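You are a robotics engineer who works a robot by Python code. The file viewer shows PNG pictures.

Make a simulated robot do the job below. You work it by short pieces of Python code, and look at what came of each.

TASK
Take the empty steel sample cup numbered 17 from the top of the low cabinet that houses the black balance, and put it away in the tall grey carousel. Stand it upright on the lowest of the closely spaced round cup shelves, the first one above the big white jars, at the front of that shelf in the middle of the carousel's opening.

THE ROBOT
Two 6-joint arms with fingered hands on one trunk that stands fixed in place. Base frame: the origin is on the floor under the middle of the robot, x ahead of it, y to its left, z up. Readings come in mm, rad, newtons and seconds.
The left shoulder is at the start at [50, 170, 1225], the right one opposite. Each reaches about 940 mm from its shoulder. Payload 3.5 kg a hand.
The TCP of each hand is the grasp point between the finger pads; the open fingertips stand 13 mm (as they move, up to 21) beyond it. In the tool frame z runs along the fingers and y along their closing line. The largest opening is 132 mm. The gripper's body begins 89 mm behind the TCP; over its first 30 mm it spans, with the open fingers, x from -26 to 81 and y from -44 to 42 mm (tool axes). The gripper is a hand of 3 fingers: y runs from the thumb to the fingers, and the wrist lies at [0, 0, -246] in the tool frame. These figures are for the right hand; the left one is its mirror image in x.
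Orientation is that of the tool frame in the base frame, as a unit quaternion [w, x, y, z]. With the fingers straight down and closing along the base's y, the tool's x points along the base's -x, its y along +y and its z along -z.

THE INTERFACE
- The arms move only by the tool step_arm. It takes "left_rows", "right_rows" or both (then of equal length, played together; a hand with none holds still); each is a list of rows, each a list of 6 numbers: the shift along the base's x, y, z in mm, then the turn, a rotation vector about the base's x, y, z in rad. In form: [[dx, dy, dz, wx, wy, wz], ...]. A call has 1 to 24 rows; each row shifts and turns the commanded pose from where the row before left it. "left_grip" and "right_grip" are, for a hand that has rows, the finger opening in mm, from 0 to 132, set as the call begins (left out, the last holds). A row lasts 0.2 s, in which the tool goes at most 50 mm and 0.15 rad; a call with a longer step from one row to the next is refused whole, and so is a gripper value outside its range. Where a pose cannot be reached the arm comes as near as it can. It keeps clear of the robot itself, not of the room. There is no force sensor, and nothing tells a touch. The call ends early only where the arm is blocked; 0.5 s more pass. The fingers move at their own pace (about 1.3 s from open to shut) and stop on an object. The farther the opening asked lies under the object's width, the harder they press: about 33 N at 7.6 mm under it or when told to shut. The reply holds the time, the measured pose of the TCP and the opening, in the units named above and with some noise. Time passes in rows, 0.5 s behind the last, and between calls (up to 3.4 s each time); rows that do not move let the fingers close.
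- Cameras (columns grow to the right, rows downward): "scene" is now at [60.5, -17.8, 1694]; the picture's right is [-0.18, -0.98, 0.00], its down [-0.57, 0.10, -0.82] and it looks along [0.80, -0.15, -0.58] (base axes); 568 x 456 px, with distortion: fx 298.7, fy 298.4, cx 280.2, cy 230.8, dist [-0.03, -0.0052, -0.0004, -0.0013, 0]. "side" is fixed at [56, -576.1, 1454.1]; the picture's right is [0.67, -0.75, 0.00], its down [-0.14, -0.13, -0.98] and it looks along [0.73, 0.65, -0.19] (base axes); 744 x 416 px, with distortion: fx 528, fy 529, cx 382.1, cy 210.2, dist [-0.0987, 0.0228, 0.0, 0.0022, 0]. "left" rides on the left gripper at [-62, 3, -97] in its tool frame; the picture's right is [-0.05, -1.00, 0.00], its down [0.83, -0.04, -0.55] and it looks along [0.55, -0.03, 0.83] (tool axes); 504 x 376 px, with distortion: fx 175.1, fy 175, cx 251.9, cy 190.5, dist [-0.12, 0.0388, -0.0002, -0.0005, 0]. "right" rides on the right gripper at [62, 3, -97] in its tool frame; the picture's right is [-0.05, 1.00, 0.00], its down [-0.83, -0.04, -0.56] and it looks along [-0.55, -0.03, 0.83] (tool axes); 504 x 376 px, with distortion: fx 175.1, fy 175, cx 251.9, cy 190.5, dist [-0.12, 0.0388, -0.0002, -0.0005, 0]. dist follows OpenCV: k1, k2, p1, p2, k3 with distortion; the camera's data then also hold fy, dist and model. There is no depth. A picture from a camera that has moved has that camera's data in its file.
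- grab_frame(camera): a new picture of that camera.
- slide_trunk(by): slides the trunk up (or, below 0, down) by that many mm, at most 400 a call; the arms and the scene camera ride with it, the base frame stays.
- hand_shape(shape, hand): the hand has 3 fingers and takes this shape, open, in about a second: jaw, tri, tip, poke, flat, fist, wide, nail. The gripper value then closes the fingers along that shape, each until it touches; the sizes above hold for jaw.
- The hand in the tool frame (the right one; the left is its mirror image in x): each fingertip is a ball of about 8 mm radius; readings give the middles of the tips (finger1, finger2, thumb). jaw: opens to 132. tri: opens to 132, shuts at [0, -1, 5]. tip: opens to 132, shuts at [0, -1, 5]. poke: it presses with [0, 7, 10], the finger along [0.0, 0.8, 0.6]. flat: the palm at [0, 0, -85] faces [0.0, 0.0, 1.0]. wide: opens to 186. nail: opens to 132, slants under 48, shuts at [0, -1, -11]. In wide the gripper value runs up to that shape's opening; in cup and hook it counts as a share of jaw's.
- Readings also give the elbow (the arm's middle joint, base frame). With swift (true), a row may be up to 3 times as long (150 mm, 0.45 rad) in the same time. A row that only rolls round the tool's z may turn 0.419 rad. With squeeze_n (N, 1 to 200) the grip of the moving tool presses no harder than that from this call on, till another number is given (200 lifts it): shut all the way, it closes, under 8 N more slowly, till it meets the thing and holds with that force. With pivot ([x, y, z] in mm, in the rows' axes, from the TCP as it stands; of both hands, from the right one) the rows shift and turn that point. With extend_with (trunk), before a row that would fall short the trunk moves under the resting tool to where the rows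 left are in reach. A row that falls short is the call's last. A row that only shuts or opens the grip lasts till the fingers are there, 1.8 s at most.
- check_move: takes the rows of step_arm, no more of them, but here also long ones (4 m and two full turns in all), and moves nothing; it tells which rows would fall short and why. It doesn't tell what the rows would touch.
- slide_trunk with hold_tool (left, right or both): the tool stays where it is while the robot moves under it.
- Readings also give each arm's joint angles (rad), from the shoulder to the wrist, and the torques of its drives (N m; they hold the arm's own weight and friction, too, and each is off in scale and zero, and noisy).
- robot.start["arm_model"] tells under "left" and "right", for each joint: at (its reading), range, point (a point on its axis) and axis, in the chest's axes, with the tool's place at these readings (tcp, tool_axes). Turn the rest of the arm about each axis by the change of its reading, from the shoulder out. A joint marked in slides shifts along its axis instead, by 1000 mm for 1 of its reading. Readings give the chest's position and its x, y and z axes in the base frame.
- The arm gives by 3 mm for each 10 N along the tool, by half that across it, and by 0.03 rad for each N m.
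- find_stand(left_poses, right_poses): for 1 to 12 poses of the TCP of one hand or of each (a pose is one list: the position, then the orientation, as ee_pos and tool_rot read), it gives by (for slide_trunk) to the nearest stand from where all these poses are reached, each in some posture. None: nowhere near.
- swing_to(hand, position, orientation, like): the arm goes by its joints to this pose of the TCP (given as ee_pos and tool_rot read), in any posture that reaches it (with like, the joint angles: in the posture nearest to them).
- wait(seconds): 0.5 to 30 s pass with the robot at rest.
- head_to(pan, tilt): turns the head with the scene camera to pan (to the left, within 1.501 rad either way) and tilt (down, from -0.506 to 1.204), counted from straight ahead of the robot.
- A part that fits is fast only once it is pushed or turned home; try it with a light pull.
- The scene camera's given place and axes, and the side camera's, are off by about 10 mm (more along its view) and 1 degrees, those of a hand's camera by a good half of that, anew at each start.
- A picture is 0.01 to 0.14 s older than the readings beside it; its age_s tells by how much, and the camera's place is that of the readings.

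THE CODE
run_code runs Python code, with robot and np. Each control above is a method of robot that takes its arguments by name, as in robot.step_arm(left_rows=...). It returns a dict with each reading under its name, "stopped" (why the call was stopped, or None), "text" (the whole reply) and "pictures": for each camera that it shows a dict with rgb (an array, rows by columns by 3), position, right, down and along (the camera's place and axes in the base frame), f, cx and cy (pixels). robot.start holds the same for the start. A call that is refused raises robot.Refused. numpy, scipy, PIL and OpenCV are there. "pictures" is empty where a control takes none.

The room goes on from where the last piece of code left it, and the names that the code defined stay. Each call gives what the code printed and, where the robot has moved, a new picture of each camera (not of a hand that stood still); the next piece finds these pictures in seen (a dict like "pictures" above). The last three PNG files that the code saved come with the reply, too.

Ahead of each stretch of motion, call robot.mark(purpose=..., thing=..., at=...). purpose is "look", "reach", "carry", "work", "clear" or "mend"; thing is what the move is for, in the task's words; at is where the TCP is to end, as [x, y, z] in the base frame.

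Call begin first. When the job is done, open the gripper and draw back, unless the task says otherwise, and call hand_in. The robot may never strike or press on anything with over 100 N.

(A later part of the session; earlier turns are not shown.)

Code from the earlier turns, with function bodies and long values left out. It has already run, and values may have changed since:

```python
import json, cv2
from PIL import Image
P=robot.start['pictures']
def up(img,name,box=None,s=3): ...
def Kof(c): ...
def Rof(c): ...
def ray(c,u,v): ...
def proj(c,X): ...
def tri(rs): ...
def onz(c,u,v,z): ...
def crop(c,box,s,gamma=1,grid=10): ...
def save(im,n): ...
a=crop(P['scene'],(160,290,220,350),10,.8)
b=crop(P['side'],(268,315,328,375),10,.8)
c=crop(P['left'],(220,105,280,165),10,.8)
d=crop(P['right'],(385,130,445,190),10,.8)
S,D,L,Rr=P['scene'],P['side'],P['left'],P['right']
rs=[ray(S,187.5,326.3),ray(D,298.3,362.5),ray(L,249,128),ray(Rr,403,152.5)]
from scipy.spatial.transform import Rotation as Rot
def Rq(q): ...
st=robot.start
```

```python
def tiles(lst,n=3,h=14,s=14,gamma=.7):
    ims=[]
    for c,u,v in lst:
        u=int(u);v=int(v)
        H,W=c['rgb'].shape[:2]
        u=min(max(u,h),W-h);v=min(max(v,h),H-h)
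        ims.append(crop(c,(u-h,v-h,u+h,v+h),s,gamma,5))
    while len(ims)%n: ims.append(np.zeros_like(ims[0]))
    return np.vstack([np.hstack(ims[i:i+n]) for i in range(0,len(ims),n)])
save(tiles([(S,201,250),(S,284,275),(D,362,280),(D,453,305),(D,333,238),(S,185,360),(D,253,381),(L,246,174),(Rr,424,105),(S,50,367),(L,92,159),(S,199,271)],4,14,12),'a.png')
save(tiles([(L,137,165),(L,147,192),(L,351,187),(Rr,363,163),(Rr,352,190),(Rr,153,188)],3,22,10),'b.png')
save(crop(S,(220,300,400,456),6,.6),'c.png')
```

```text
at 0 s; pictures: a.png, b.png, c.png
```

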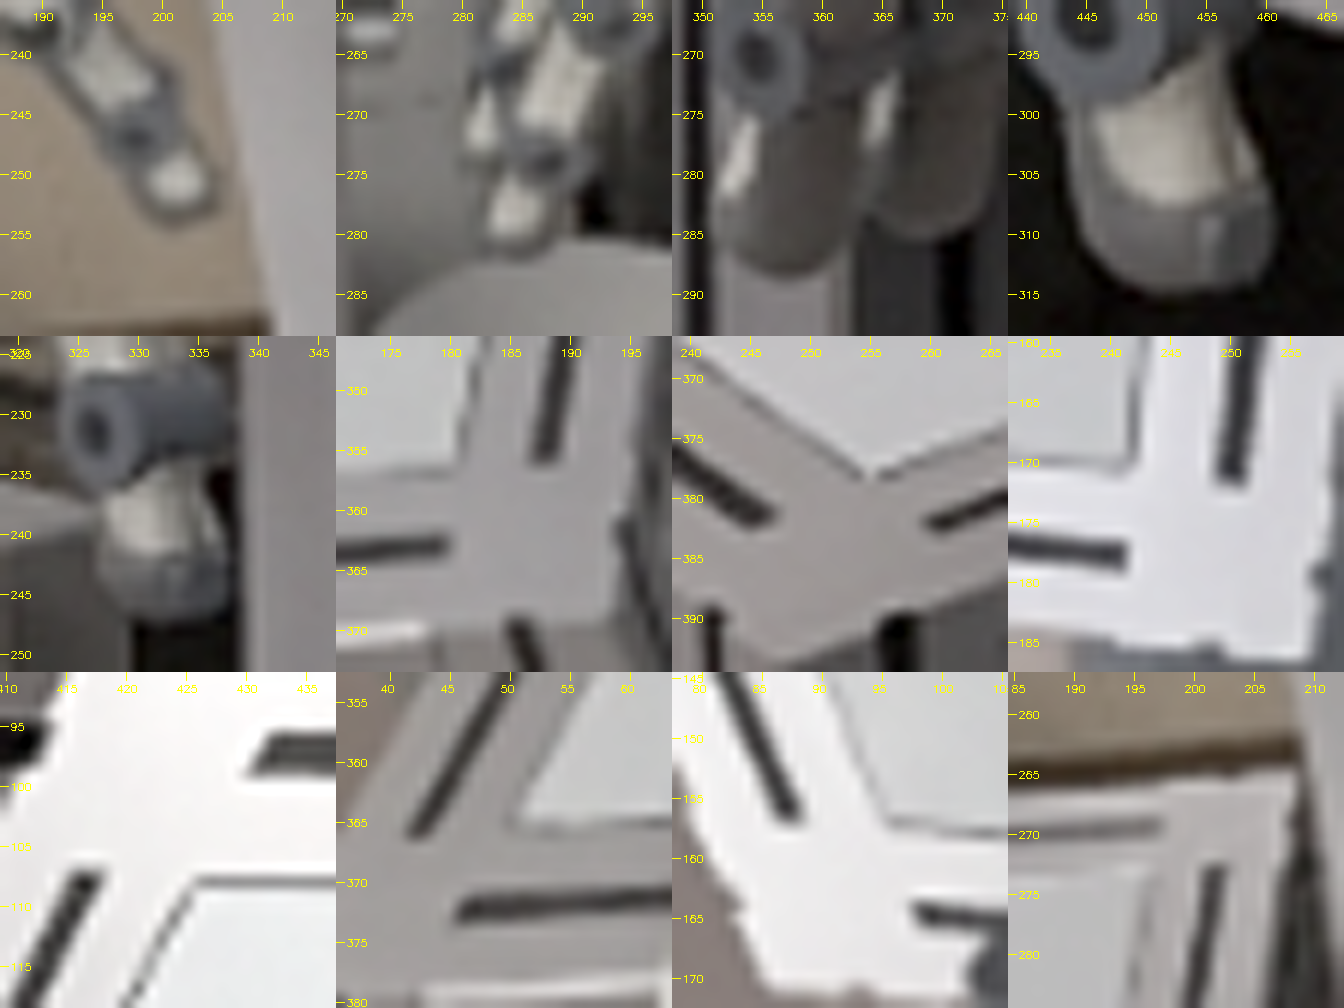

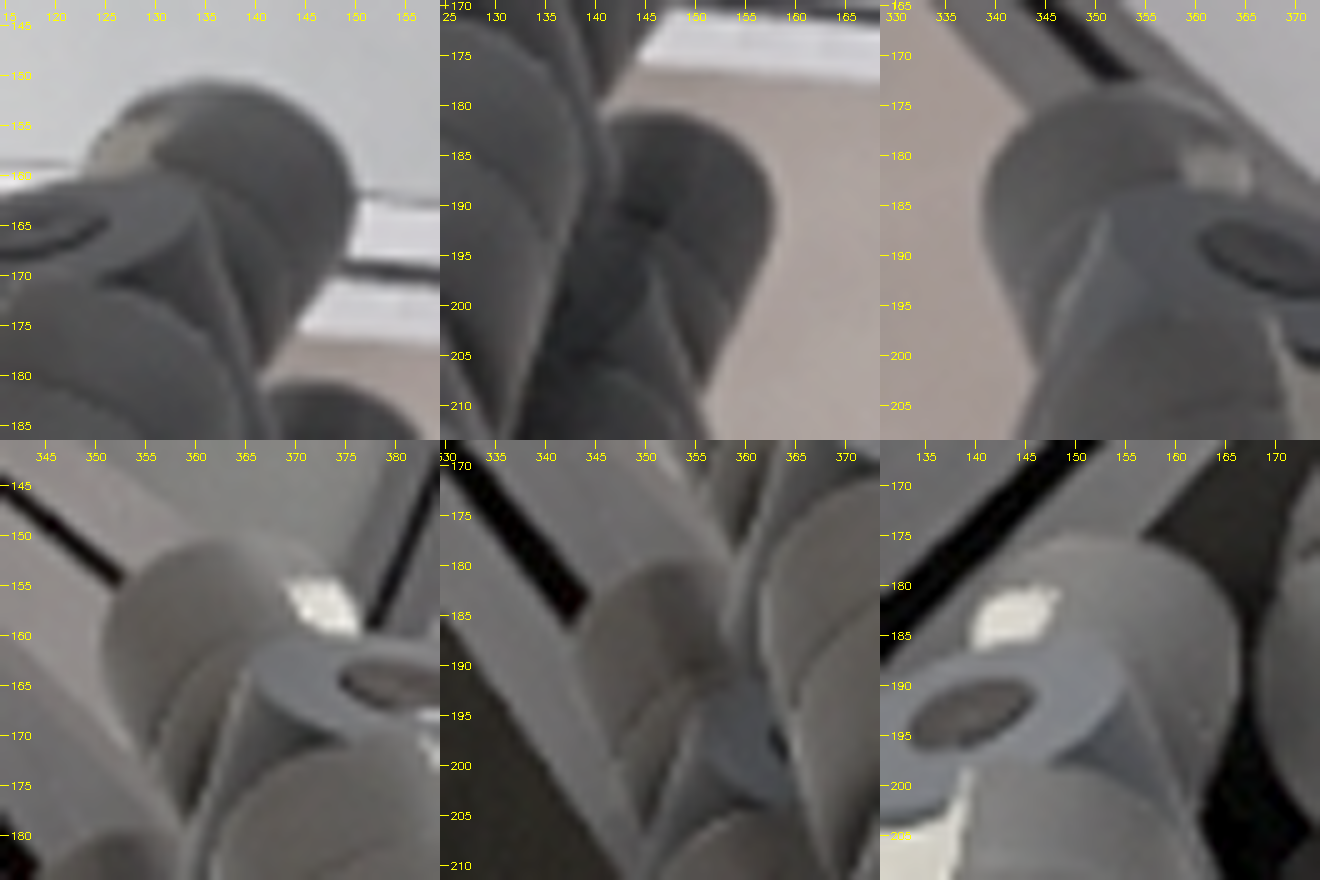

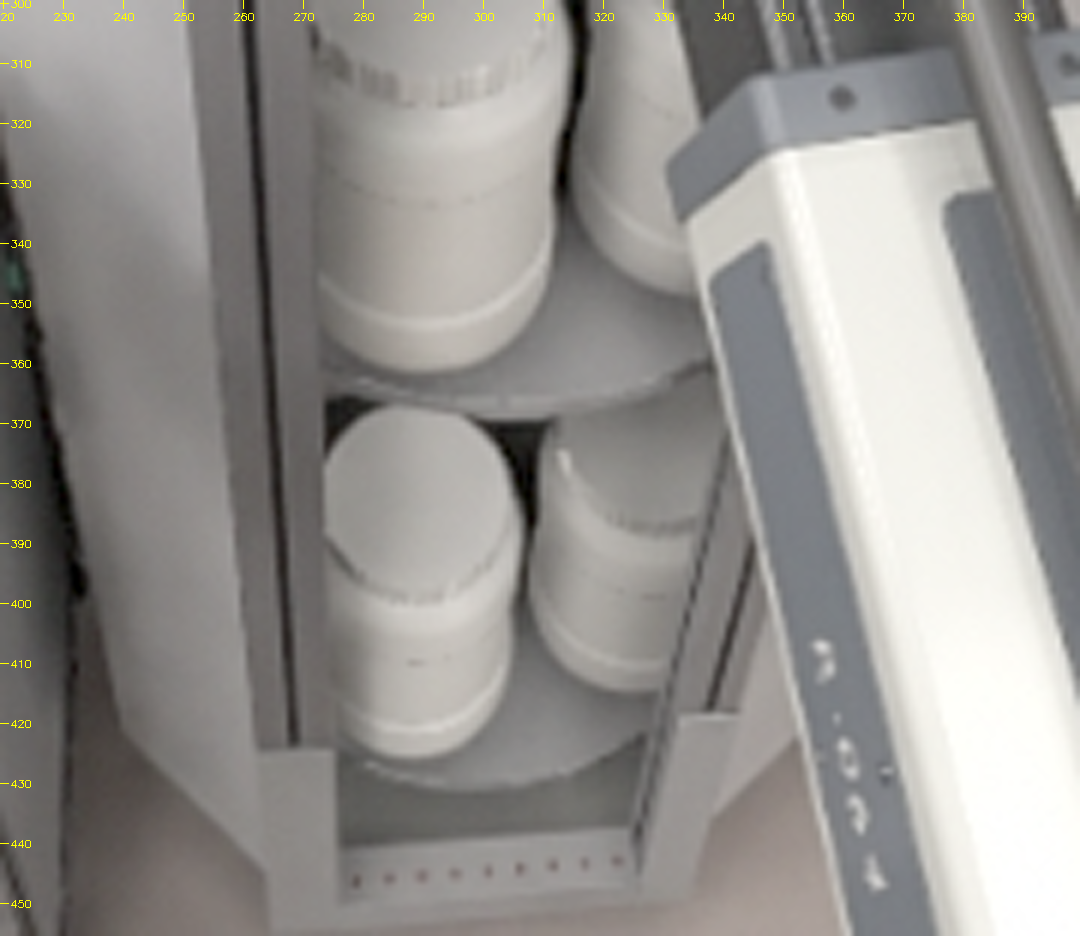

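```python
from scipy.ndimage import map_coordinates, gaussian_filter
def gray(c): return c['rgb'].astype(float).mean(2)
def snap(c,pts,mode='dark',w=3,n=4):
    g=gray(c);out=[]
    pts=np.array(pts,float)
    for a,b in zip(pts[:-1],pts[1:]):
        t=(b-a)/np.linalg.norm(b-a);nn=np.array([-t[1],t[0]])
        for s in (np.arange(n)+.5)/n:
            p=a+(b-a)*s;o=np.arange(-w,w+.01,.1)
            pr=np.mean([map_coordinates(g,[p[1]+o*nn[1]+k*t[1],p[0]+o*nn[0]+k*t[0]],order=3) for k in(-2,-1,0,1,2)],0)
            from scipy.ndimage import gaussian_filter1d as g1
            if mode=='dark': i=np.argmin(g1(pr,7))
            elif mode=='bright': i=np.argmax(g1(pr,4))
            else: i=np.argmax(np.abs(g1(pr,4,order=1)))
            out.append(p+o[i]*nn)
    return np.array(out)
VL={'Lslot':{'scene':snap(S,[(249,108),(255.5,215),(262,320),(268.5,422)],n=3),
 'side':snap(D,[(349,200),(351.5,410)],n=5),
 'right':snap(Rr,[(280,100),(316,126),(350,152)],n=2)},
 'Rslot':{'scene':snap(S,[(415.5,106),(398,180),(382,245)],n=3).tolist()+snap(S,[(344,392),(338,417)],n=2).tolist(),
 'side':snap(D,[(524,10),(519,135),(512,270),(505,395)],n=3),
 'right':snap(Rr,[(216,96),(150,136)],n=3).tolist()+snap(Rr,[(128,151),(62,194)],n=3).tolist()}}
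def overlay(c,sets,s=2.5,gamma=.7,box=None):
    H,W=c['rgb'].shape[:2]
    box=box or (0,0,W,H)
    im=crop(c,box,s,gamma,20 if s<5 else 10)
    cols=[(255,0,0),(0,255,0),(0,200,255),(255,0,255),(255,160,0),(255,255,255)]
    for k,pts in enumerate(sets):
        for u,v in np.array(pts).reshape(-1,2):
            if abs(u)<5000 and abs(v)<5000: cv2.circle(im,(int((u-box[0]+.5)*s),int((v-box[1]+.5)*s)),2,cols[k%6],-1)
    return im
for n,k in zip('abc',('scene','side','right')):
    save(overlay(P[k],[VL['Lslot'][k],VL['Rslot'][k]],2.5 if k!='side' else 2),n+'.png')
```

```text
at 0 s; pictures: a.png, b.png, c.png
```

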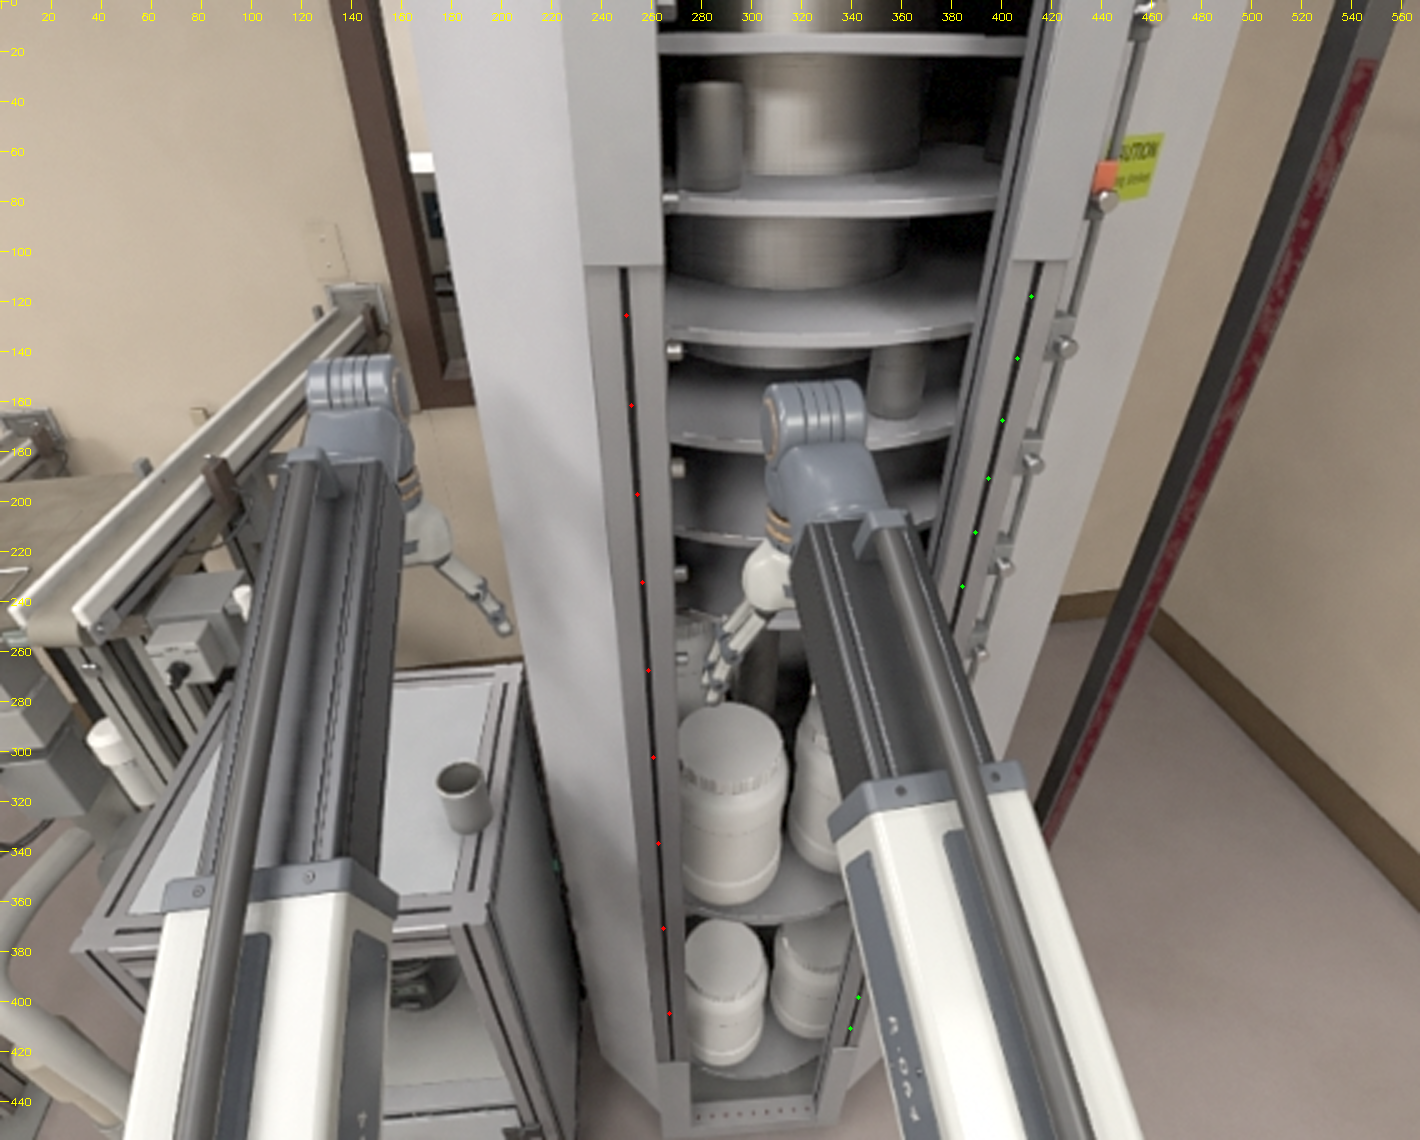

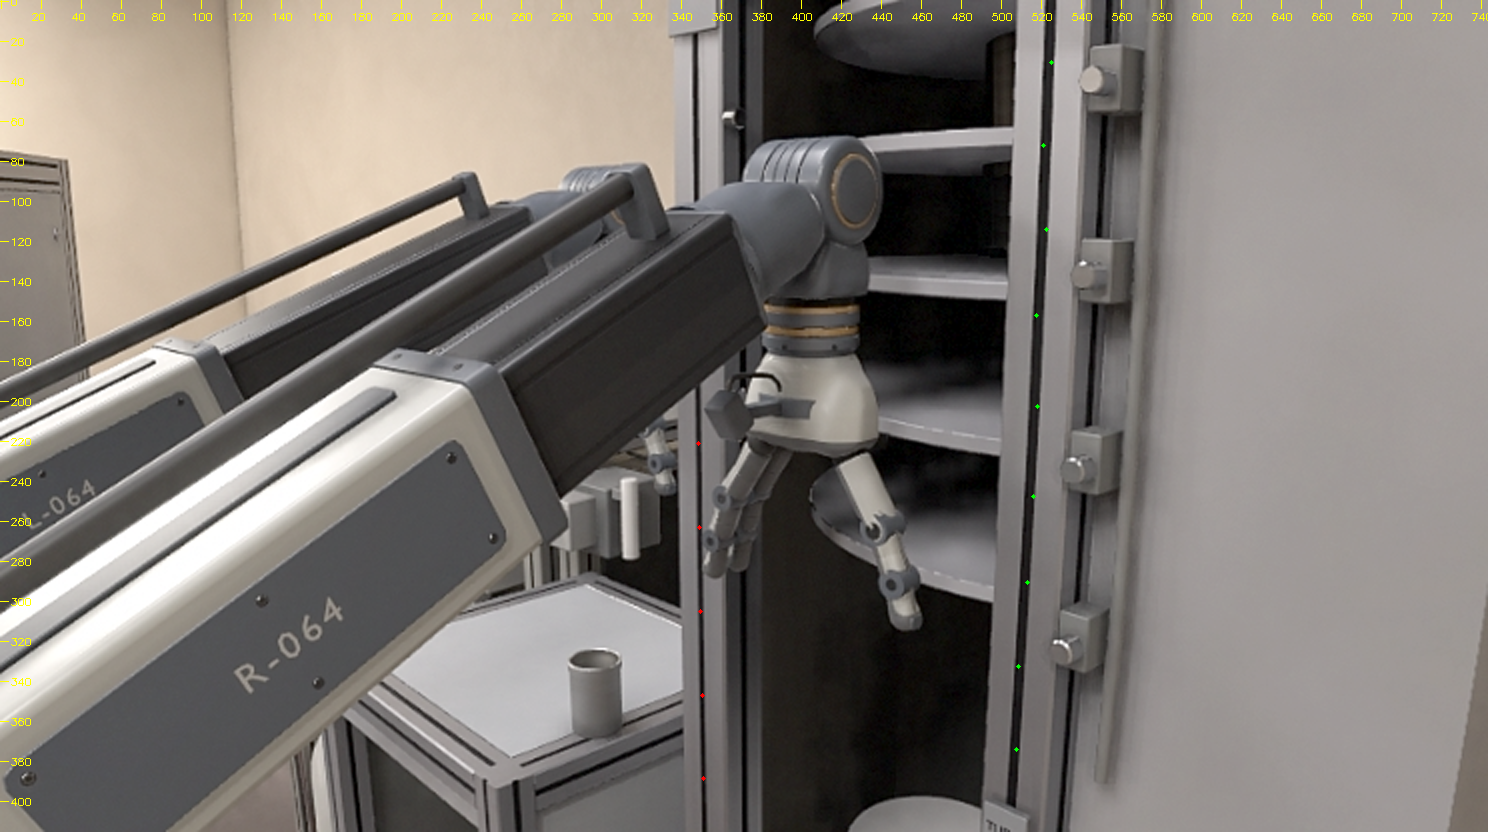

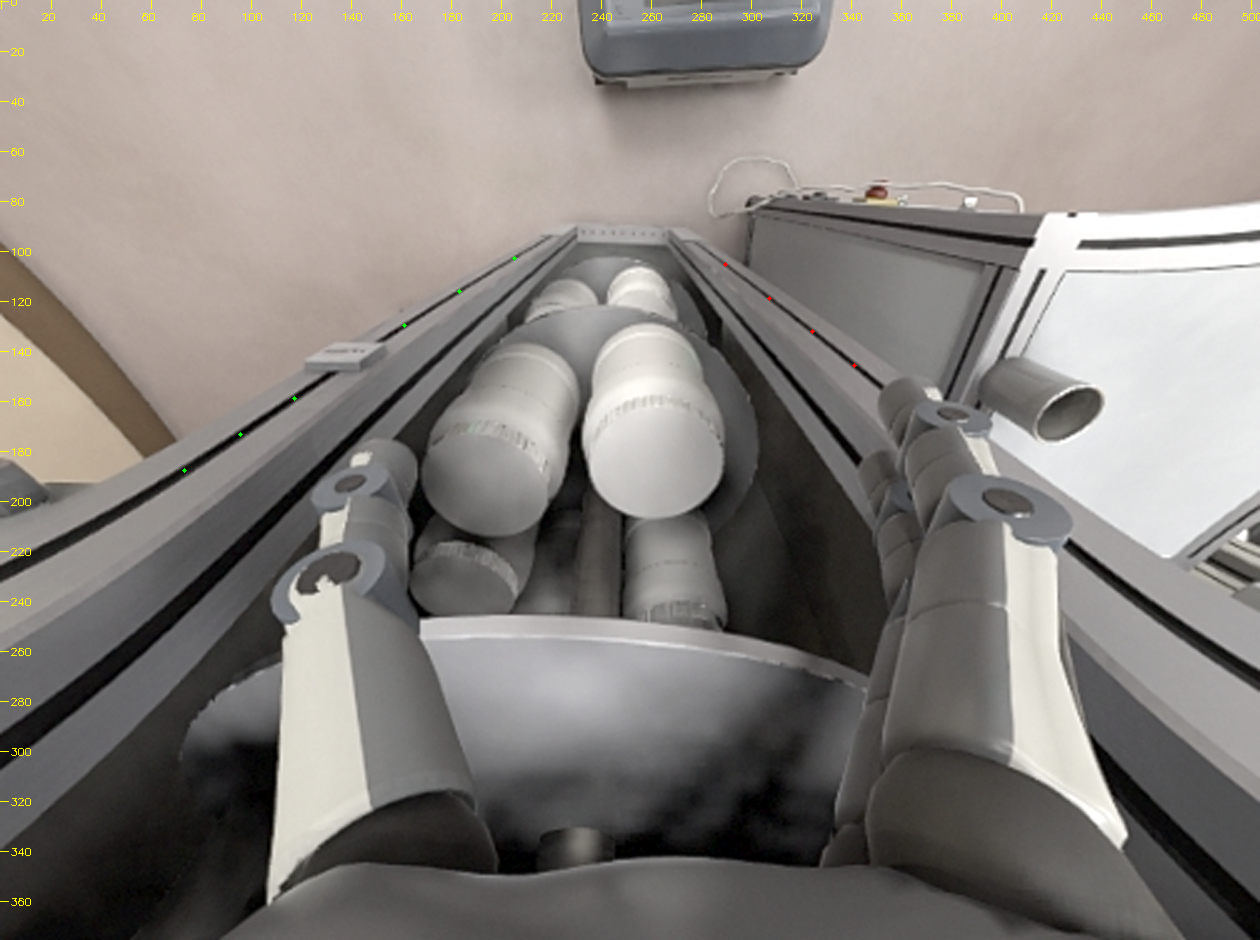

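```python
from scipy.optimize import least_squares
g=gray(D);pts=[]
for v in range(20,395,40):
    u0=524-(v-10)*19/385; us=np.arange(int(u0)-6,int(u0)+7); pr=g[v-2:v+3,us].mean(0); w=np.clip(pr.max()*.6-pr,0,None); pts.append([(us*w).sum()/w.sum(),v])
VL['Rslot']['side']=np.array(pts)
tipsW={h:np.array(st[h+'_ee_pos'])+np.array([[12*(1 if h=='right' else -1),74,5],[-12*(1 if h=='right' else -1),74,5],[0,-75,4]])@Rq(st[h+'_tool_rot']).T for h in('left','right')}
known=[('scene',tipsW['left'][2],(201.2,251.2)),('scene',tipsW['right'][0],(284.5,278.3)),
('side',tipsW['right'][0],(357.3,282.7)),('side',tipsW['right'][1],(368.5,280)),('side',tipsW['right'][2],(452.7,307.3)),('side',tipsW['left'][2],(332.3,242.2)),
('left',tipsW['left'][0],(136.2,162.5)),('left',tipsW['left'][1],(146.5,191)),('left',tipsW['left'][2],(351.5,185.3)),
('right',tipsW['right'][0],(364.3,162)),('right',tipsW['right'][1],(353.7,190)),('right',tipsW['right'][2],(153.3,187.5))]
PT={'slotA':{'scene':(187.7,356),'side':(259.7,382.3),'left':(250,172),'right':(416.7,107)},
'slotB':{'scene':(180,363),'side':(246,382),'left':(241.3,178),'right':(431,97.5)},
'NR':{'scene':(180.5,356.6),'side':(255,378.6),'left':(241.8,170.7),'right':(425.6,108)},
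'NL':{'scene':(50,365.4),'left':(95.5,157)},
'slotC':{'scene':(42,366.3),'left':(87.5,157)},'slotD':{'scene':(45.7,372.5),'left':(97.7,164.7)},
'cuptop':{'scene':(183.2,311),'side':(296.8,329.3),'left':(248.3,139.3),'right':(427.3,165.3)},
'dotL':{'scene':(278.7,446.3),'right':(265,93.7)},'dotR':{'scene':(322.3,443),'right':(233,92.5)},
'b1':{'scene':(427,139.5),'side':(545,40)},'b2':{'scene':(413.7,185.5),'side':(541,137.3)},'b3':{'scene':(402,227),'side':(536.7,234.3)},'b4':{'scene':(393,261.5),'side':(531,326)},
'plateL':{'scene':(233.7,106),'side':(334.5,18.5)}}
SH={('top',0):{'right':[(170,255.5),(200,253.5),(240,255),(280,260),(320,267.5),(345,275),(75,290),(90,275.5),(110,265)],'side':[(460,284),(495,293)],'scene':[(315,246)]},
('bot',0):{'right':[(170,246.5),(200,245.5),(240,246.5),(280,251)],'side':[(420,273),(460,293),(495,301)],'scene':[(315,251.3)]},
('top',1):{'side':[(440,209),(497,219)],'scene':[(270,210.5),(300,215)]},('bot',1):{'side':[(440,215),(497,227)],'scene':[(272,213.5),(300,218)]},
('top',2):{'side':[(436,138),(500,140.5)],'scene':[(275,173.5),(300,176),(350,175.5),(378,169.5)]},('bot',2):{'side':[(436,144.5),(500,149)],'scene':[(275,177.5),(300,180.5),(350,179.5),(378,173.5)]},
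('top',3):{'side':[(436,66),(505,63.5)],'scene':[(275,131),(320,133.3),(360,132.3),(385,129)]},('bot',3):{'side':[(436,73),(505,73)],'scene':[(275,136),(320,138.5),(360,137.5),(385,134)]}}
names=['scene','side','left','right']
def corr(c,d):
    R=Rof(c); R2=Rot.from_rotvec(d[3:]).as_matrix()@R
    e=dict(c); e['position']=np.array(c['position'])+R.T@d[:3]; e['right'],e['down'],e['along']=R2; return e
def curvedist(c,X,pts):
    Y=(X-c['position'])@Rof(c).T; ok=(Y[:,2]>20)&(np.hypot(Y[:,0],Y[:,1])<Y[:,2]*2.2)
    q=proj(c,X); out=[]
    for p in np.array(pts,float):
        dd=np.linalg.norm(q-p,axis=1);dd[~ok]=1e6;i=min(max(np.argmin(dd),1),len(q)-2)
        t=q[i+1]-q[i-1];t/=np.linalg.norm(t);out.append(t[0]*(p-q[i])[1]-t[1]*(p-q[i])[0])
    return out
pk=list(PT)
x0=np.concatenate([np.zeros(24)]+[tri([ray(P[k],*uv) for k,uv in PT[p].items()])[0] for p in pk]+[[650,-30,650,-300],[900,-190,220,1190,110,12]])
th=np.linspace(np.pi*.45,np.pi*1.55,500)
def res(x,verbose=False):
    C={k:corr(P[k],x[6*i:6*i+6]*[1,1,1,.001,.001,.001]) for i,k in enumerate(names)}
    r={}
    r['prior']=np.concatenate([x[6*i:6*i+6]/(np.array([7,7,12,12,12,12]) if i<2 else np.array([4,4,5,7,7,7])) for i in range(4)])
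    r['known']=np.concatenate([(proj(C[k],X)[0]-uv)/(1 if k in('scene','side') else 1.5) for k,X,uv in known])
    Xs=x[24:24+3*len(pk)].reshape(-1,3)
    for p,X in zip(pk,Xs): r[p]=np.concatenate([(proj(C[k],X)[0]-uv)/.7 for k,uv in PT[p].items()])
    zs=Xs[:6,2]; r['flat']=(zs-zs.mean())/1.
    v=x[24+3*len(pk):]
    for j,l in enumerate(VL):
        X=np.c_[np.full(300,v[2*j]),np.full(300,v[2*j+1]),np.linspace(0,1700,300)]
        r[l]=np.concatenate([curvedist(C[k],X,pts) for k,pts in VL[l].items()])/.7
    cx,cy,R_,z0,dz,t=v[4:10]
    for (w,n),ob in SH.items():
        X=np.c_[cx+R_*np.cos(th),cy+R_*np.sin(th),np.full(len(th),z0+n*dz-(t if w=='bot' else 0))]
        r[w+str(n)]=np.concatenate([curvedist(C[k],X,pts) for k,pts in ob.items()])
    if verbose: return C,r,Xs,v
    return np.concatenate(list(r.values()))
sol=least_squares(res,x0,loss='soft_l1',f_scale=1.5,diff_step=None,x_scale=1.0,max_nfev=40)
C,r,Xs,v=res(sol.x,True)
np.set_printoptions(precision=1,suppress=True,linewidth=160)
for k in r: print(k,r[k])
print(sol.x[:24].reshape(4,6))
for p,X in zip(pk,Xs): print(p,X)
print(v)
sd=np.sqrt(np.diag(np.linalg.inv(sol.jac.T@sol.jac))); print(sd[-10:],sd[24+18:24+21])
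```

```text
prior [-1.9 -0.1  1.3 -0.   1.1  0.4  0.6  0.1  0.4  0.2 -0.2  0.   1.3  0.1  0.4  0.1 -0.2 -0.9 -0.1  0.2 -0.6  1.1 -0.2 -1.1]
known [ 0.3 -0.1  0.3 -0.1 -0.8  0.6 -0.  -1.  -0.2  0.   0.2  0.6  0.3 -0.8 -0.1  0.2  0.2  0.4 -0.4 -0.4  0.6  0.3  0.1  0.4]
slotA [ 0.1  0.1  0.1  0.3  0.1 -0.1  0.4  0.2]
slotB [-0.3 -0.4  0.3  0.2  0.3 -0.2  0.2 -0.4]
NR [ 0.2 -0.4 -0.3 -0.1  0.  -0.1  0.  -0.1]
NL [ 0.   0.1 -0.  -0. ]
slotC [ 0.1  0.3 -0.1 -0.1]
slotD [-0.2 -0.   0.2 -0.1]
cuptop [-0.1 -0.5 -0.2  0.  -0.6  0.8 -0.9  0.4]
dotL [0.2 0.1 0.3 0.1]
dotR [0.1 0.  0.1 0. ]
b1 [-0.  0.  0. -0.]
b2 [-0.1  0.2  0.  -0.1]
b3 [ 0.2 -0.8 -0.2  0.3]
b4 [ 0.  -0.1 -0.   0. ]
plateL [-0.1  0.4  0.1 -0.3]
flat [ 0.  -0.1 -0.1  0.   0.1  0.1]
Lslot [-0.2 -0.2 -0.1 -0.1  0.1  0.2  0.1  0.1  0.4  0.1  0.   0.  -0.1  0.  -0.1 -0.1 -0.   0. ]
Rslot [ 0.2  0.1  0.2  0.2  0.  -0.   0.1 -0.1 -0.2 -0.1 -0.1 -0.3 -0.1  0.4  0.1 -0.2  0.1  0.2  0.3  0.2  0.1 -0.1 -0.2 -0.1]
top0 [-0.7  0.3  0.1 -0.7 -0.3  0.5 -0.1 -0.1  0.7  0.8  0.6 -1.7]
bot0 [ 0.3 -0.1  0.1  0.1  0.7  2.5  1.   0.5]
top1 [ 0.3 -0.4  0.5  0.2]
bot1 [-0.9 -0.4 -0.6 -0.4]
top2 [-0.1 -1.9 -0.6 -1.  -0.7 -1.3]
bot2 [-1.1 -1.8 -0.8 -0.8 -0.8 -1.3]
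top3 [-0.2  1.8  0.7  0.3  0.7  0.8]
bot3 [-0.9  2.6  0.7  0.4  1.   1.1]
[[-13.4  -0.9  15.5  -0.   13.4   5.2]
 [  3.9   0.5   4.6   2.8  -2.6   0.1]
 [  5.2   0.3   2.2   1.   -1.4  -6.2]
 [ -0.4   0.9  -3.1   7.7  -1.5  -7.9]]
slotA [559.6 163.3 961.3]
slotB [543.3 182.4 961.3]
NR [561.9 182.  961.2]
NL [585.5 519.9 961.4]
slotC [585.1 539.6 961.4]
slotD [566.1 522.9 961.4]
cuptop [ 655.7  170.7 1032. ]
dotL [597.4 -82.9  98.4]
dotR [ 578.4 -284.5   93. ]
b1 [ 548.6 -350.  1514.3]
b2 [ 550.4 -349.8 1422.3]
b3 [ 551.6 -350.4 1324.4]
b4 [ 550.4 -351.4 1225.9]
plateL [ 591.8  -15.8 1572.8]
[ 591.6  -40.6  563.3 -320.3  906.7 -233.2  266.  1215.2   96.3   10.2]
[1.2 1.1 1.1 1.2 9.1 2.  6.8 1.7 0.7 0.6] [1.3 1.4 1.6]
at 0 s; pictures: none, as the robot has not moved
```

```python
def circ(cx,cy,R_,z,t=None):
    t=th if t is None else t
    return np.c_[cx+R_*np.cos(t),cy+R_*np.sin(t),np.full(len(t),z)]
def rs2(x):
    return np.concatenate([np.concatenate([curvedist(C[k],circ(*x[:3],x[3+n]-(x[7] if w=='bot' else 0)),pts) for k,pts in ob.items()]) for (w,n),ob in SH.items()])
s2=least_squares(rs2,[906,-230,266,1215,1311,1407,1504,10],loss='soft_l1'); print(s2.x,np.abs(s2.fun).max(), np.sqrt(np.diag(np.linalg.inv(s2.jac.T@s2.jac))))
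sh=s2.x
t2=np.linspace(np.pi*.5,np.pi*1.5,70)
sets=[np.vstack([circ(*sh[:3],sh[3+n],t2) for n in range(4)]),np.vstack([circ(*sh[:3],sh[3+n]-sh[7],t2) for n in range(4)])]
save(overlay(C['side'],[proj(C['side'],s) for s in sets],4,.6,(380,40,540,320)),'a.png')
save(overlay(C['right'],[proj(C['right'],s[:70]) for s in sets],4,.6,(50,220,380,360)),'b.png')
save(overlay(C['scene'],[proj(C['scene'],s) for s in sets],6,.6,(250,110,410,270)),'c.png')
# other cups
print('cup on shelf 2 front foot',onz(C['scene'],357,167,sh[5]))
# carousel left face on floor
for uv in[(240,421),(263.5,445)]: print('floor',onz(C['scene'],*uv,0))
for uv in[(273,78.5),(270,92)]: print('floorL',onz(C['left'],*uv,0))
for uv in[(273,78.5),(400,82),(500,72.5)]:
    o,d=ray(C['left'],*uv);print(o,d[:2]/np.linalg.norm(d[:2])*100)
for uv in[(163,2),(190,160),(209,262),(238,415)]:
    o,d=ray(C['scene'],*uv);print(o,d[:2]/d[0]*700+o[:2])
print('light post',onz(C['scene'],415,333,0),onz(C['scene'],415,333,300))
# cup radius
for k,uv in [('left',(233.3,139.5)),('left',(263.6,139.5)),('left',(248,123.8)),('left',(248,154.7)),('side',(283.3,330)),('side',(310.3,329))]:
    X=onz(C[k],*uv,1032);print(k,X,np.linalg.norm(X[:2]-Xs[6][:2]))
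```

```text
[ 912.8 -233.7  270.2 1213.8 1311.5 1409.4 1502.5   10.4] 2.4061627671060077 [7.  1.3 5.6 1.2 0.9 0.8 0.7 0.5]
cup on shelf 2 front foot [ 682.8 -286.3 1409.4]
floor [777.   92.5   0. ]
floor [647.9 -14.5   0. ]
floorL [753.9  25.9   0. ]
floorL [671.   37.9   0. ]
[ 744.6  169.7 1313.4] [  6.4 -99.8]
[ 744.6  169.7 1313.4] [  6.  -99.8]
[ 744.6  169.7 1313.4] [  6.8 -99.8]
[  75.8   -6.9 1685.8] [775.8  92.5]
[  75.8   -6.9 1685.8] [775.8  94.6]
[  75.8   -6.9 1685.8] [775.8  94.4]
[  75.8   -6.9 1685.8] [775.8  96.3]
light post [ 1118.5 -1080.7     0. ] [ 933.  -889.6  300. ]
left [ 655.3  194.5 1032. ] 23.86115868286152
left [ 657.6  145.1 1032. ] 25.639163851338832
left [ 681.5  171.5 1032. ] 25.84237016418659
left [ 629.8  169.5 1032. ] 25.95653242947819
side [ 636.2  186.9 1032. ] 25.37677164715636
side [ 674.5  152.4 1032. ] 26.160293283405963
at 0 s; pictures: a.png, b.png, c.png
```

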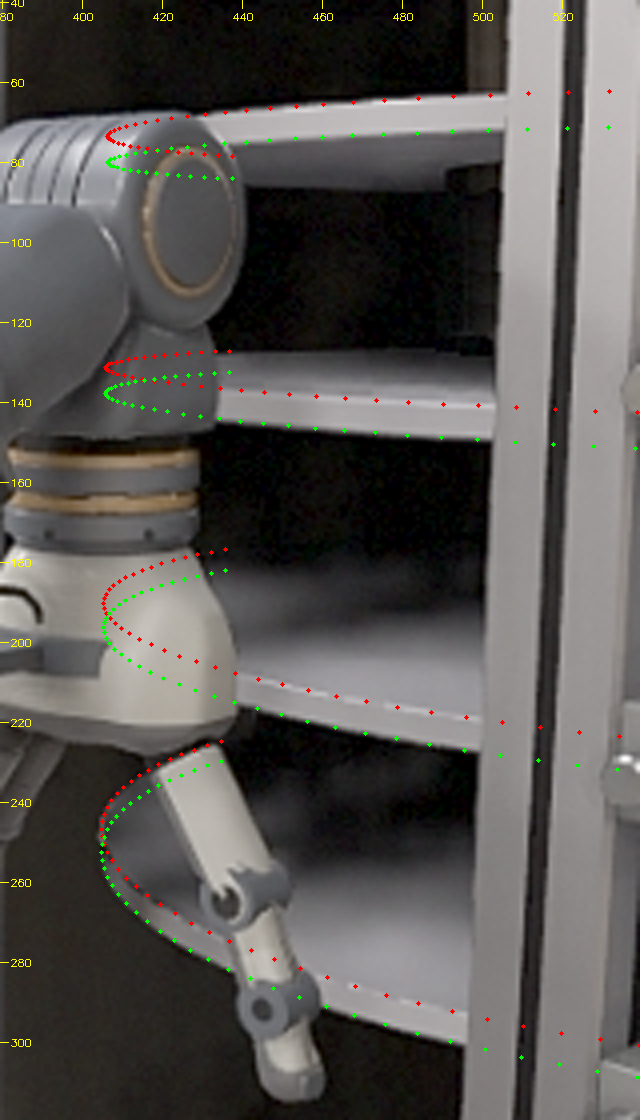

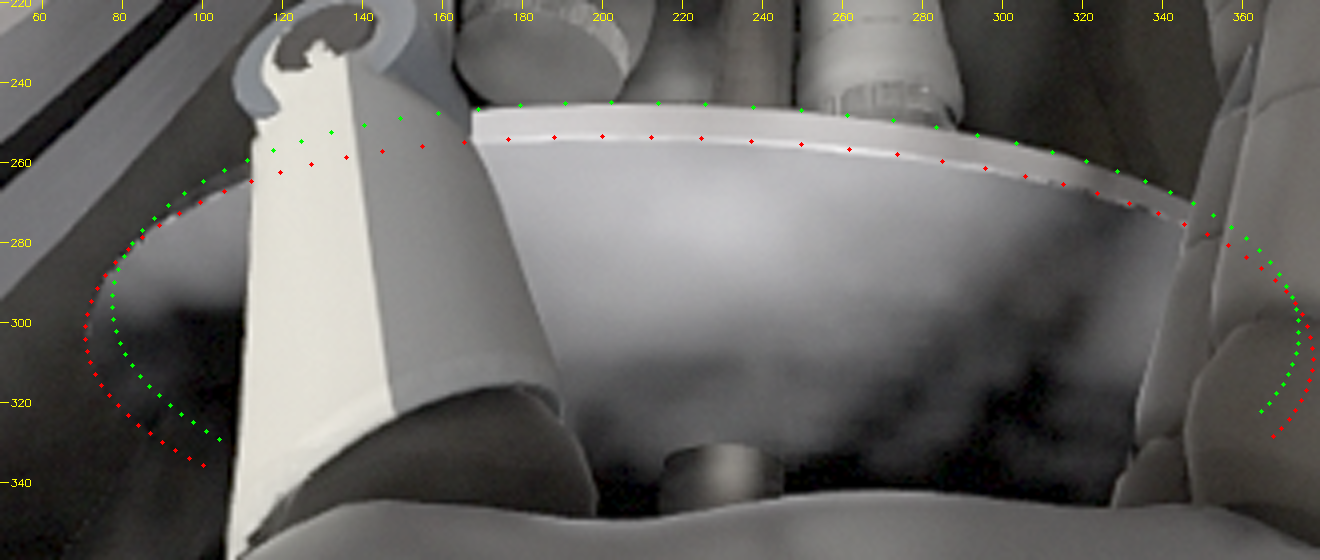

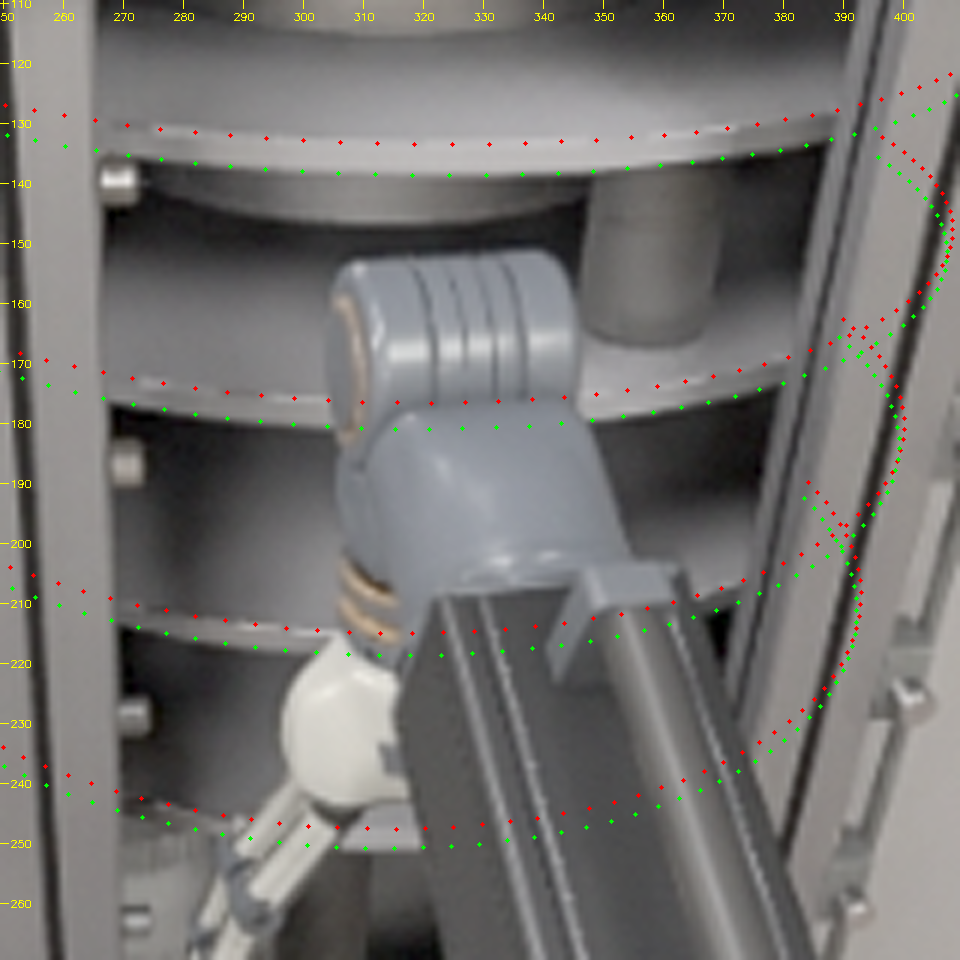

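```python
R0=Rq([0,0,1,0])
def Rt(az,pd): return Rot.from_euler('z',az,degrees=True).as_matrix()@Rot.from_euler('y',pd-90,degrees=True).as_matrix()@R0
def dirv(az): return np.array([np.cos(np.radians(az)),np.sin(np.radians(az)),0])
def ik(h,p,R,zs=1225.4):
    sho=np.array([50.6,170 if h=='left' else -170,zs]);W=p-246.4*R[:,2];d=W-sho
    yaw=np.arctan2(d[1],d[0]);pit=np.arctan2(d[2],np.hypot(*d[:2]))
    A=Rot.from_euler('ZY',[yaw,-pit]).as_matrix();z=A.T@R[:,2]
    bend=np.arccos(z[0]);roll=np.arctan2(z[1],-z[2])
    return W,np.linalg.norm(d),np.degrees([yaw,pit,bend,roll])
def bez(Ps,t):
    Ps=[np.array(p,float) for p in Ps]
    while len(Ps)>1: Ps=[a*(1-t)+b*t for a,b in zip(Ps[:-1],Ps[1:])]
    return Ps[0]
def rows(poses):
    out=[]
    for (p,R),(q,Q) in zip(poses[:-1],poses[1:]):
        out.append([float(a) for a in np.r_[q-p,Rot.from_matrix(Q@R.T).as_rotvec()]])
    return out
def ease(n,k=.65):
    t=np.linspace(0,1,n+1); return t-k*np.sin(2*np.pi*t)/(2*np.pi)
# crude hand outline (left, tool axes) and clearance to the carousel's outer outline (plan view)
def handpts(w,sg=-1):
    a=w/2+18;pts=[]
    for y,z in[(a,21),(a+3,-10),(max(a,55),-45),(46,-89),(46,-138),(32,-180),(40,-246),(30,-280)]:
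        for x in(-28,28):
            for s in(-1,1): pts.append([x,s*y,z])
    pts+=[[sg*81,15,-85],[sg*81,-15,-85],[sg*81,15,-125],[sg*81,-15,-125]]
    return np.array(pts,float)
walls=[[(760,95),(594,-16),(589,-63),(635,-68)],[(610,-303),(565,-299),(561,-342),(546,-340),(546,-362),(700,-520)]]
def segd(p,a,b):
    a=np.array(a,float);b=np.array(b,float);t=np.clip((p-a)@(b-a)/((b-a)@(b-a)),0,1);return np.linalg.norm(p-a-t[:,None]*(b-a),axis=1)
def clear(h,p,R,w):
    X=p+handpts(w,-1 if h=='left' else 1)@R.T
    return min(segd(X[:,:2],a,b).min() for wl in walls for a,b in zip(wl[:-1],wl[1:])),X[:,2].min()
def report(h,poses,w):
    rw=np.array(rows(poses))
    for i,(p,R) in enumerate(poses):
        W,d,a=ik(h,p,R);print(i,p,'W',W,round(d),a,np.array(clear(h,p,R,w)),'' if i==0 else (round(np.linalg.norm(rw[i-1,:3])),round(np.linalg.norm(rw[i-1,3:]),3)))
cup=np.array([655.7,170.5,961.3]);AZ=40;GZ=cup[2]+38
pre=np.r_[cup[:2],GZ]-65*dirv(AZ)
pL=np.array(st['left_ee_pos']);pR=np.array(st['right_ee_pos'])
N=20
LP=[(bez([pL,(650,185,1150),(572,105,1035),pre],t),Rt(AZ*(1-(1-t)**1.6),90*(1-t))) for t in ease(N,.5)]
LP[0]=(pL,Rq(st['left_tool_rot']))
RP=[(bez([pR,(440,-170,1200),(440,-370,1080),(325,-500,1000)],t),Rt(-50*t**1.5,90)) for t in ease(N,.5)]
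report('left',LP,100);report('right',RP,132)
print(robot.check_move(left_rows=rows(LP),right_rows=rows(RP))['text'])
```

```text
0 [ 683.7  169.4 1215.5] W [ 684.2  168.9 1461.9] 676 [ -0.1  20.5 110.6   0.1] [  29.6 1194.3] 
1 [ 681.   170.4 1210.4] W [ 671.2  170.1 1456.6] 662 [  0.   20.4 108.1   0.1] [  31.8 1188.3] (6, np.float64(0.051))
2 [ 678.   171.1 1204.6] W [ 657.4  169.9 1450.2] 647 [ -0.   20.3 105.5   0.3] [  33.9 1181.4] (7, np.float64(0.053))
3 [ 674.2  171.4 1197.7] W [ 641.3  168.4 1441.8] 629 [ -0.2  20.1 102.5   0.8] [  36.2 1173.1] (8, np.float64(0.062))
4 [ 669.4  171.2 1189. ] W [ 622.   164.8 1430.7] 607 [-0.5 19.8 98.7  1.6] [  38.7 1163. ] (10, np.float64(0.073))
5 [ 663.4  170.  1178.3] W [ 599.3  158.3 1416. ] 581 [-1.2 19.1 94.1  3. ] [  40.7 1150.7] (12, np.float64(0.086))
6 [ 656.1  167.7 1165.4] W [ 573.4  148.1 1396.7] 551 [-2.4 18.1 88.6  5.4] [  42.8 1136. ] (15, np.float64(0.1))
7 [ 647.6  164.  1150.3] W [ 545.2  133.4 1372.3] 517 [-4.2 16.5 82.4  9. ] [  44.7 1119.2] (18, np.float64(0.112))
8 [ 638.3  158.9 1133.2] W [ 516.4  114.4 1342.7] 484 [-6.8 14.  75.5 14.2] [  46.5 1100.6] (20, np.float64(0.122))
9 [ 628.7  152.8 1114.9] W [ 488.7   91.8 1308.4] 453 [-10.1  10.6  68.7  21.6] [  47.9 1081.1] (22, np.float64(0.128))
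10 [ 619.5  146.  1096.2] W [ 463.9   67.4 1270.5] 428 [-13.9   6.   62.7  31.3] [  48.5 1061.6] (22, np.float64(0.13))
11 [ 611.4  139.4 1078. ] W [ 443.6   43.3 1230.7] 413 [-17.9   0.7  58.6  42.8] [  48.1 1043. ] (21, np.float64(0.128))
12 [ 605.   133.6 1061.1] W [ 428.2   21.3 1190.9] 407 [-21.5  -4.9  57.1  54.9] [  47.1 1026.3] (19, np.float64(0.122))
13 [ 600.6  129.1 1046.3] W [ 417.9    3.  1153.2] 410 [-24.4 -10.1  57.8  65.9] [  45.7 1012. ] (16, np.float64(0.113))
14 [ 598.2  126.2 1033.8] W [ 411.9  -10.9 1118.9] 418 [-26.6 -14.8  59.9  74.9] [  44.1 1000.3] (13, np.float64(0.101))
15 [ 597.5  124.6 1023.8] W [ 409.4  -20.5 1089. ] 429 [-28.  -18.6  62.5  82. ] [ 43.  991.3] (10, np.float64(0.088))
16 [ 598.1  124.3 1016. ] W [ 409.2  -26.4 1063.9] 440 [-28.7 -21.6  64.9  87.4] [ 42.3 984.5] (8, np.float64(0.074))
17 [ 599.6  124.8 1010.1] W [ 410.4  -29.6 1043.2] 450 [-29.  -23.9  67.   91.6] [ 41.7 979.6] (6, np.float64(0.062))
18 [ 601.4  125.8 1005.7] W [ 412.3  -30.8 1026.2] 459 [-29.  -25.7  68.7  95. ] [ 41.3 976. ] (5, np.float64(0.051))
19 [ 603.5  127.1 1002.2] W [ 414.6  -30.8 1012. ] 467 [-28.9 -27.2  70.1  97.9] [ 41.1 973.4] (4, np.float64(0.044))
20 [605.9 128.7 999.3] W [417.2 -29.7 999.3] 475 [-28.6 -28.4  71.3 100.6] [ 41.2 971.3] (4, np.float64(0.04))
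0 [ 563.1 -168.8 1219. ] W [ 563.1 -168.8 1465.4] 566 [  0.1  25.1 115.1   0. ] [  18.5 1198. ] 
1 [ 554.  -169.3 1217.4] W [ 554.  -169.3 1463.8] 557 [  0.1  25.3 115.3  -0. ] [  20.5 1196.4] (9, np.float64(0.004))
2 [ 544.5 -170.6 1215.1] W [ 544.5 -170.6 1461.5] 547 [ -0.1  25.6 115.6   0. ] [  26.1 1194.1] (10, np.float64(0.007))
3 [ 534.  -173.3 1212. ] W [ 534.  -173.3 1458.4] 537 [ -0.4  25.7 115.7   0. ] [  34.7 1191. ] (11, np.float64(0.011))
4 [ 522.4 -177.9 1207.5] W [ 522.4 -177.9 1453.9] 524 [ -1.   25.8 115.8  -0. ] [  37.6 1186.5] (13, np.float64(0.016))
5 [ 509.7 -185.4 1201.2] W [ 509.7 -185.4 1447.6] 510 [ -1.9  25.8 115.8   0. ] [  41.2 1180.2] (16, np.float64(0.023))
6 [ 496.2 -196.6 1192.6] W [ 496.2 -196.6 1439. ] 495 [ -3.4  25.6 115.6   0. ] [  50.8 1171.6] (20, np.float64(0.031))
7 [ 482.2 -212.2 1181.3] W [ 482.2 -212.2 1427.7] 479 [ -5.6  25.  115.   -0. ] [  60.8 1160.3] (24, np.float64(0.04))
8 [ 468.2 -232.6 1167.3] W [ 468.2 -232.6 1413.7] 462 [ -8.5  24.  114.   -0. ] [  68.2 1146.3] (28, np.float64(0.05))
9 [ 454.5 -257.6 1150.8] W [ 454.5 -257.6 1397.2] 448 [-12.2  22.6 112.6   0. ] [  81.5 1129.8] (33, np.float64(0.059))
10 [ 441.  -286.1 1132.4] W [ 441.  -286.1 1378.8] 435 [-16.6  20.6 110.6   0. ] [  89.  1111.4] (37, np.float64(0.066))
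11 [ 427.7 -316.8 1113. ] W [ 427.7 -316.8 1359.4] 426 [-21.3  18.3 108.3   0. ] [  90.8 1092. ] (39, np.float64(0.072))
12 [ 414.3 -347.9 1093.5] W [ 414.3 -347.9 1339.9] 421 [-26.1  15.8 105.8   0. ] [  88.9 1072.5] (39, np.float64(0.074))
13 [ 400.9 -377.7 1075.1] W [ 400.9 -377.7 1321.5] 418 [-30.7  13.3 103.3   0. ] [  80.6 1054.1] (38, np.float64(0.073))
14 [ 387.7 -405.  1058.3] W [ 387.7 -405.  1304.7] 419 [-34.9  10.9 100.9   0. ] [  86.3 1037.3] (35, np.float64(0.069))
15 [ 375.  -428.8 1043.7] W [ 375.  -428.8 1290.1] 420 [-38.6   8.9  98.9  -0. ] [  96.8 1022.7] (31, np.float64(0.063))
16 [ 363.  -448.8 1031.4] W [ 363.  -448.8 1277.8] 422 [-41.7   7.1  97.1   0. ] [ 112.  1010.4] (26, np.float64(0.056))
17 [ 352.2 -465.2 1021.3] W [ 352.2 -465.2 1267.7] 424 [-44.4   5.7  95.7   0. ] [ 128.2 1000.3] (22, np.float64(0.048))
18 [ 342.4 -478.7 1013.1] W [ 342.4 -478.7 1259.5] 426 [-46.6   4.6  94.6   0. ] [143.6 992.1] (19, np.float64(0.041))
19 [ 333.5 -490.  1006.2] W [ 333.5 -490.  1252.6] 428 [-48.5   3.6  93.6   0. ] [157.7 985.2] (16, np.float64(0.036))
20 [ 325. -500. 1000.] W [ 325.  -500.  1246.4] 430 [-50.3   2.8  92.8   0. ] [171.2 979. ] (15, np.float64(0.033))
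left hand would fall short: row 11, 12, 13, 14, 15 (row 11: joint 3 at its end (1 is at the shoulder); short by 16.0 mm and 0.105 rad; another posture of the arm reaches the last pose; with extend_with the robot looks for a place from which the rows are in reach)
right hand would fall short: row 13 (row 13: joint 3 at its end (1 is at the shoulder); short by 37.0 mm and 0.07 rad; another posture of the arm reaches the last pose; with extend_with the robot looks for a place from which the rows are in reach)
left fingertips at the last pose, as now bent (base frame): [[561.0, 189.0, 1014.0], [561.0, 189.0, 990.0], [656.0, 74.0, 1002.0]]
right fingertips at the last pose, as now bent (base frame): [[373.0, -445.0, 996.0], [388.0, -463.0, 996.0], [266.0, -550.0, 997.0]]
at 0 s; pictures: scene, side
```

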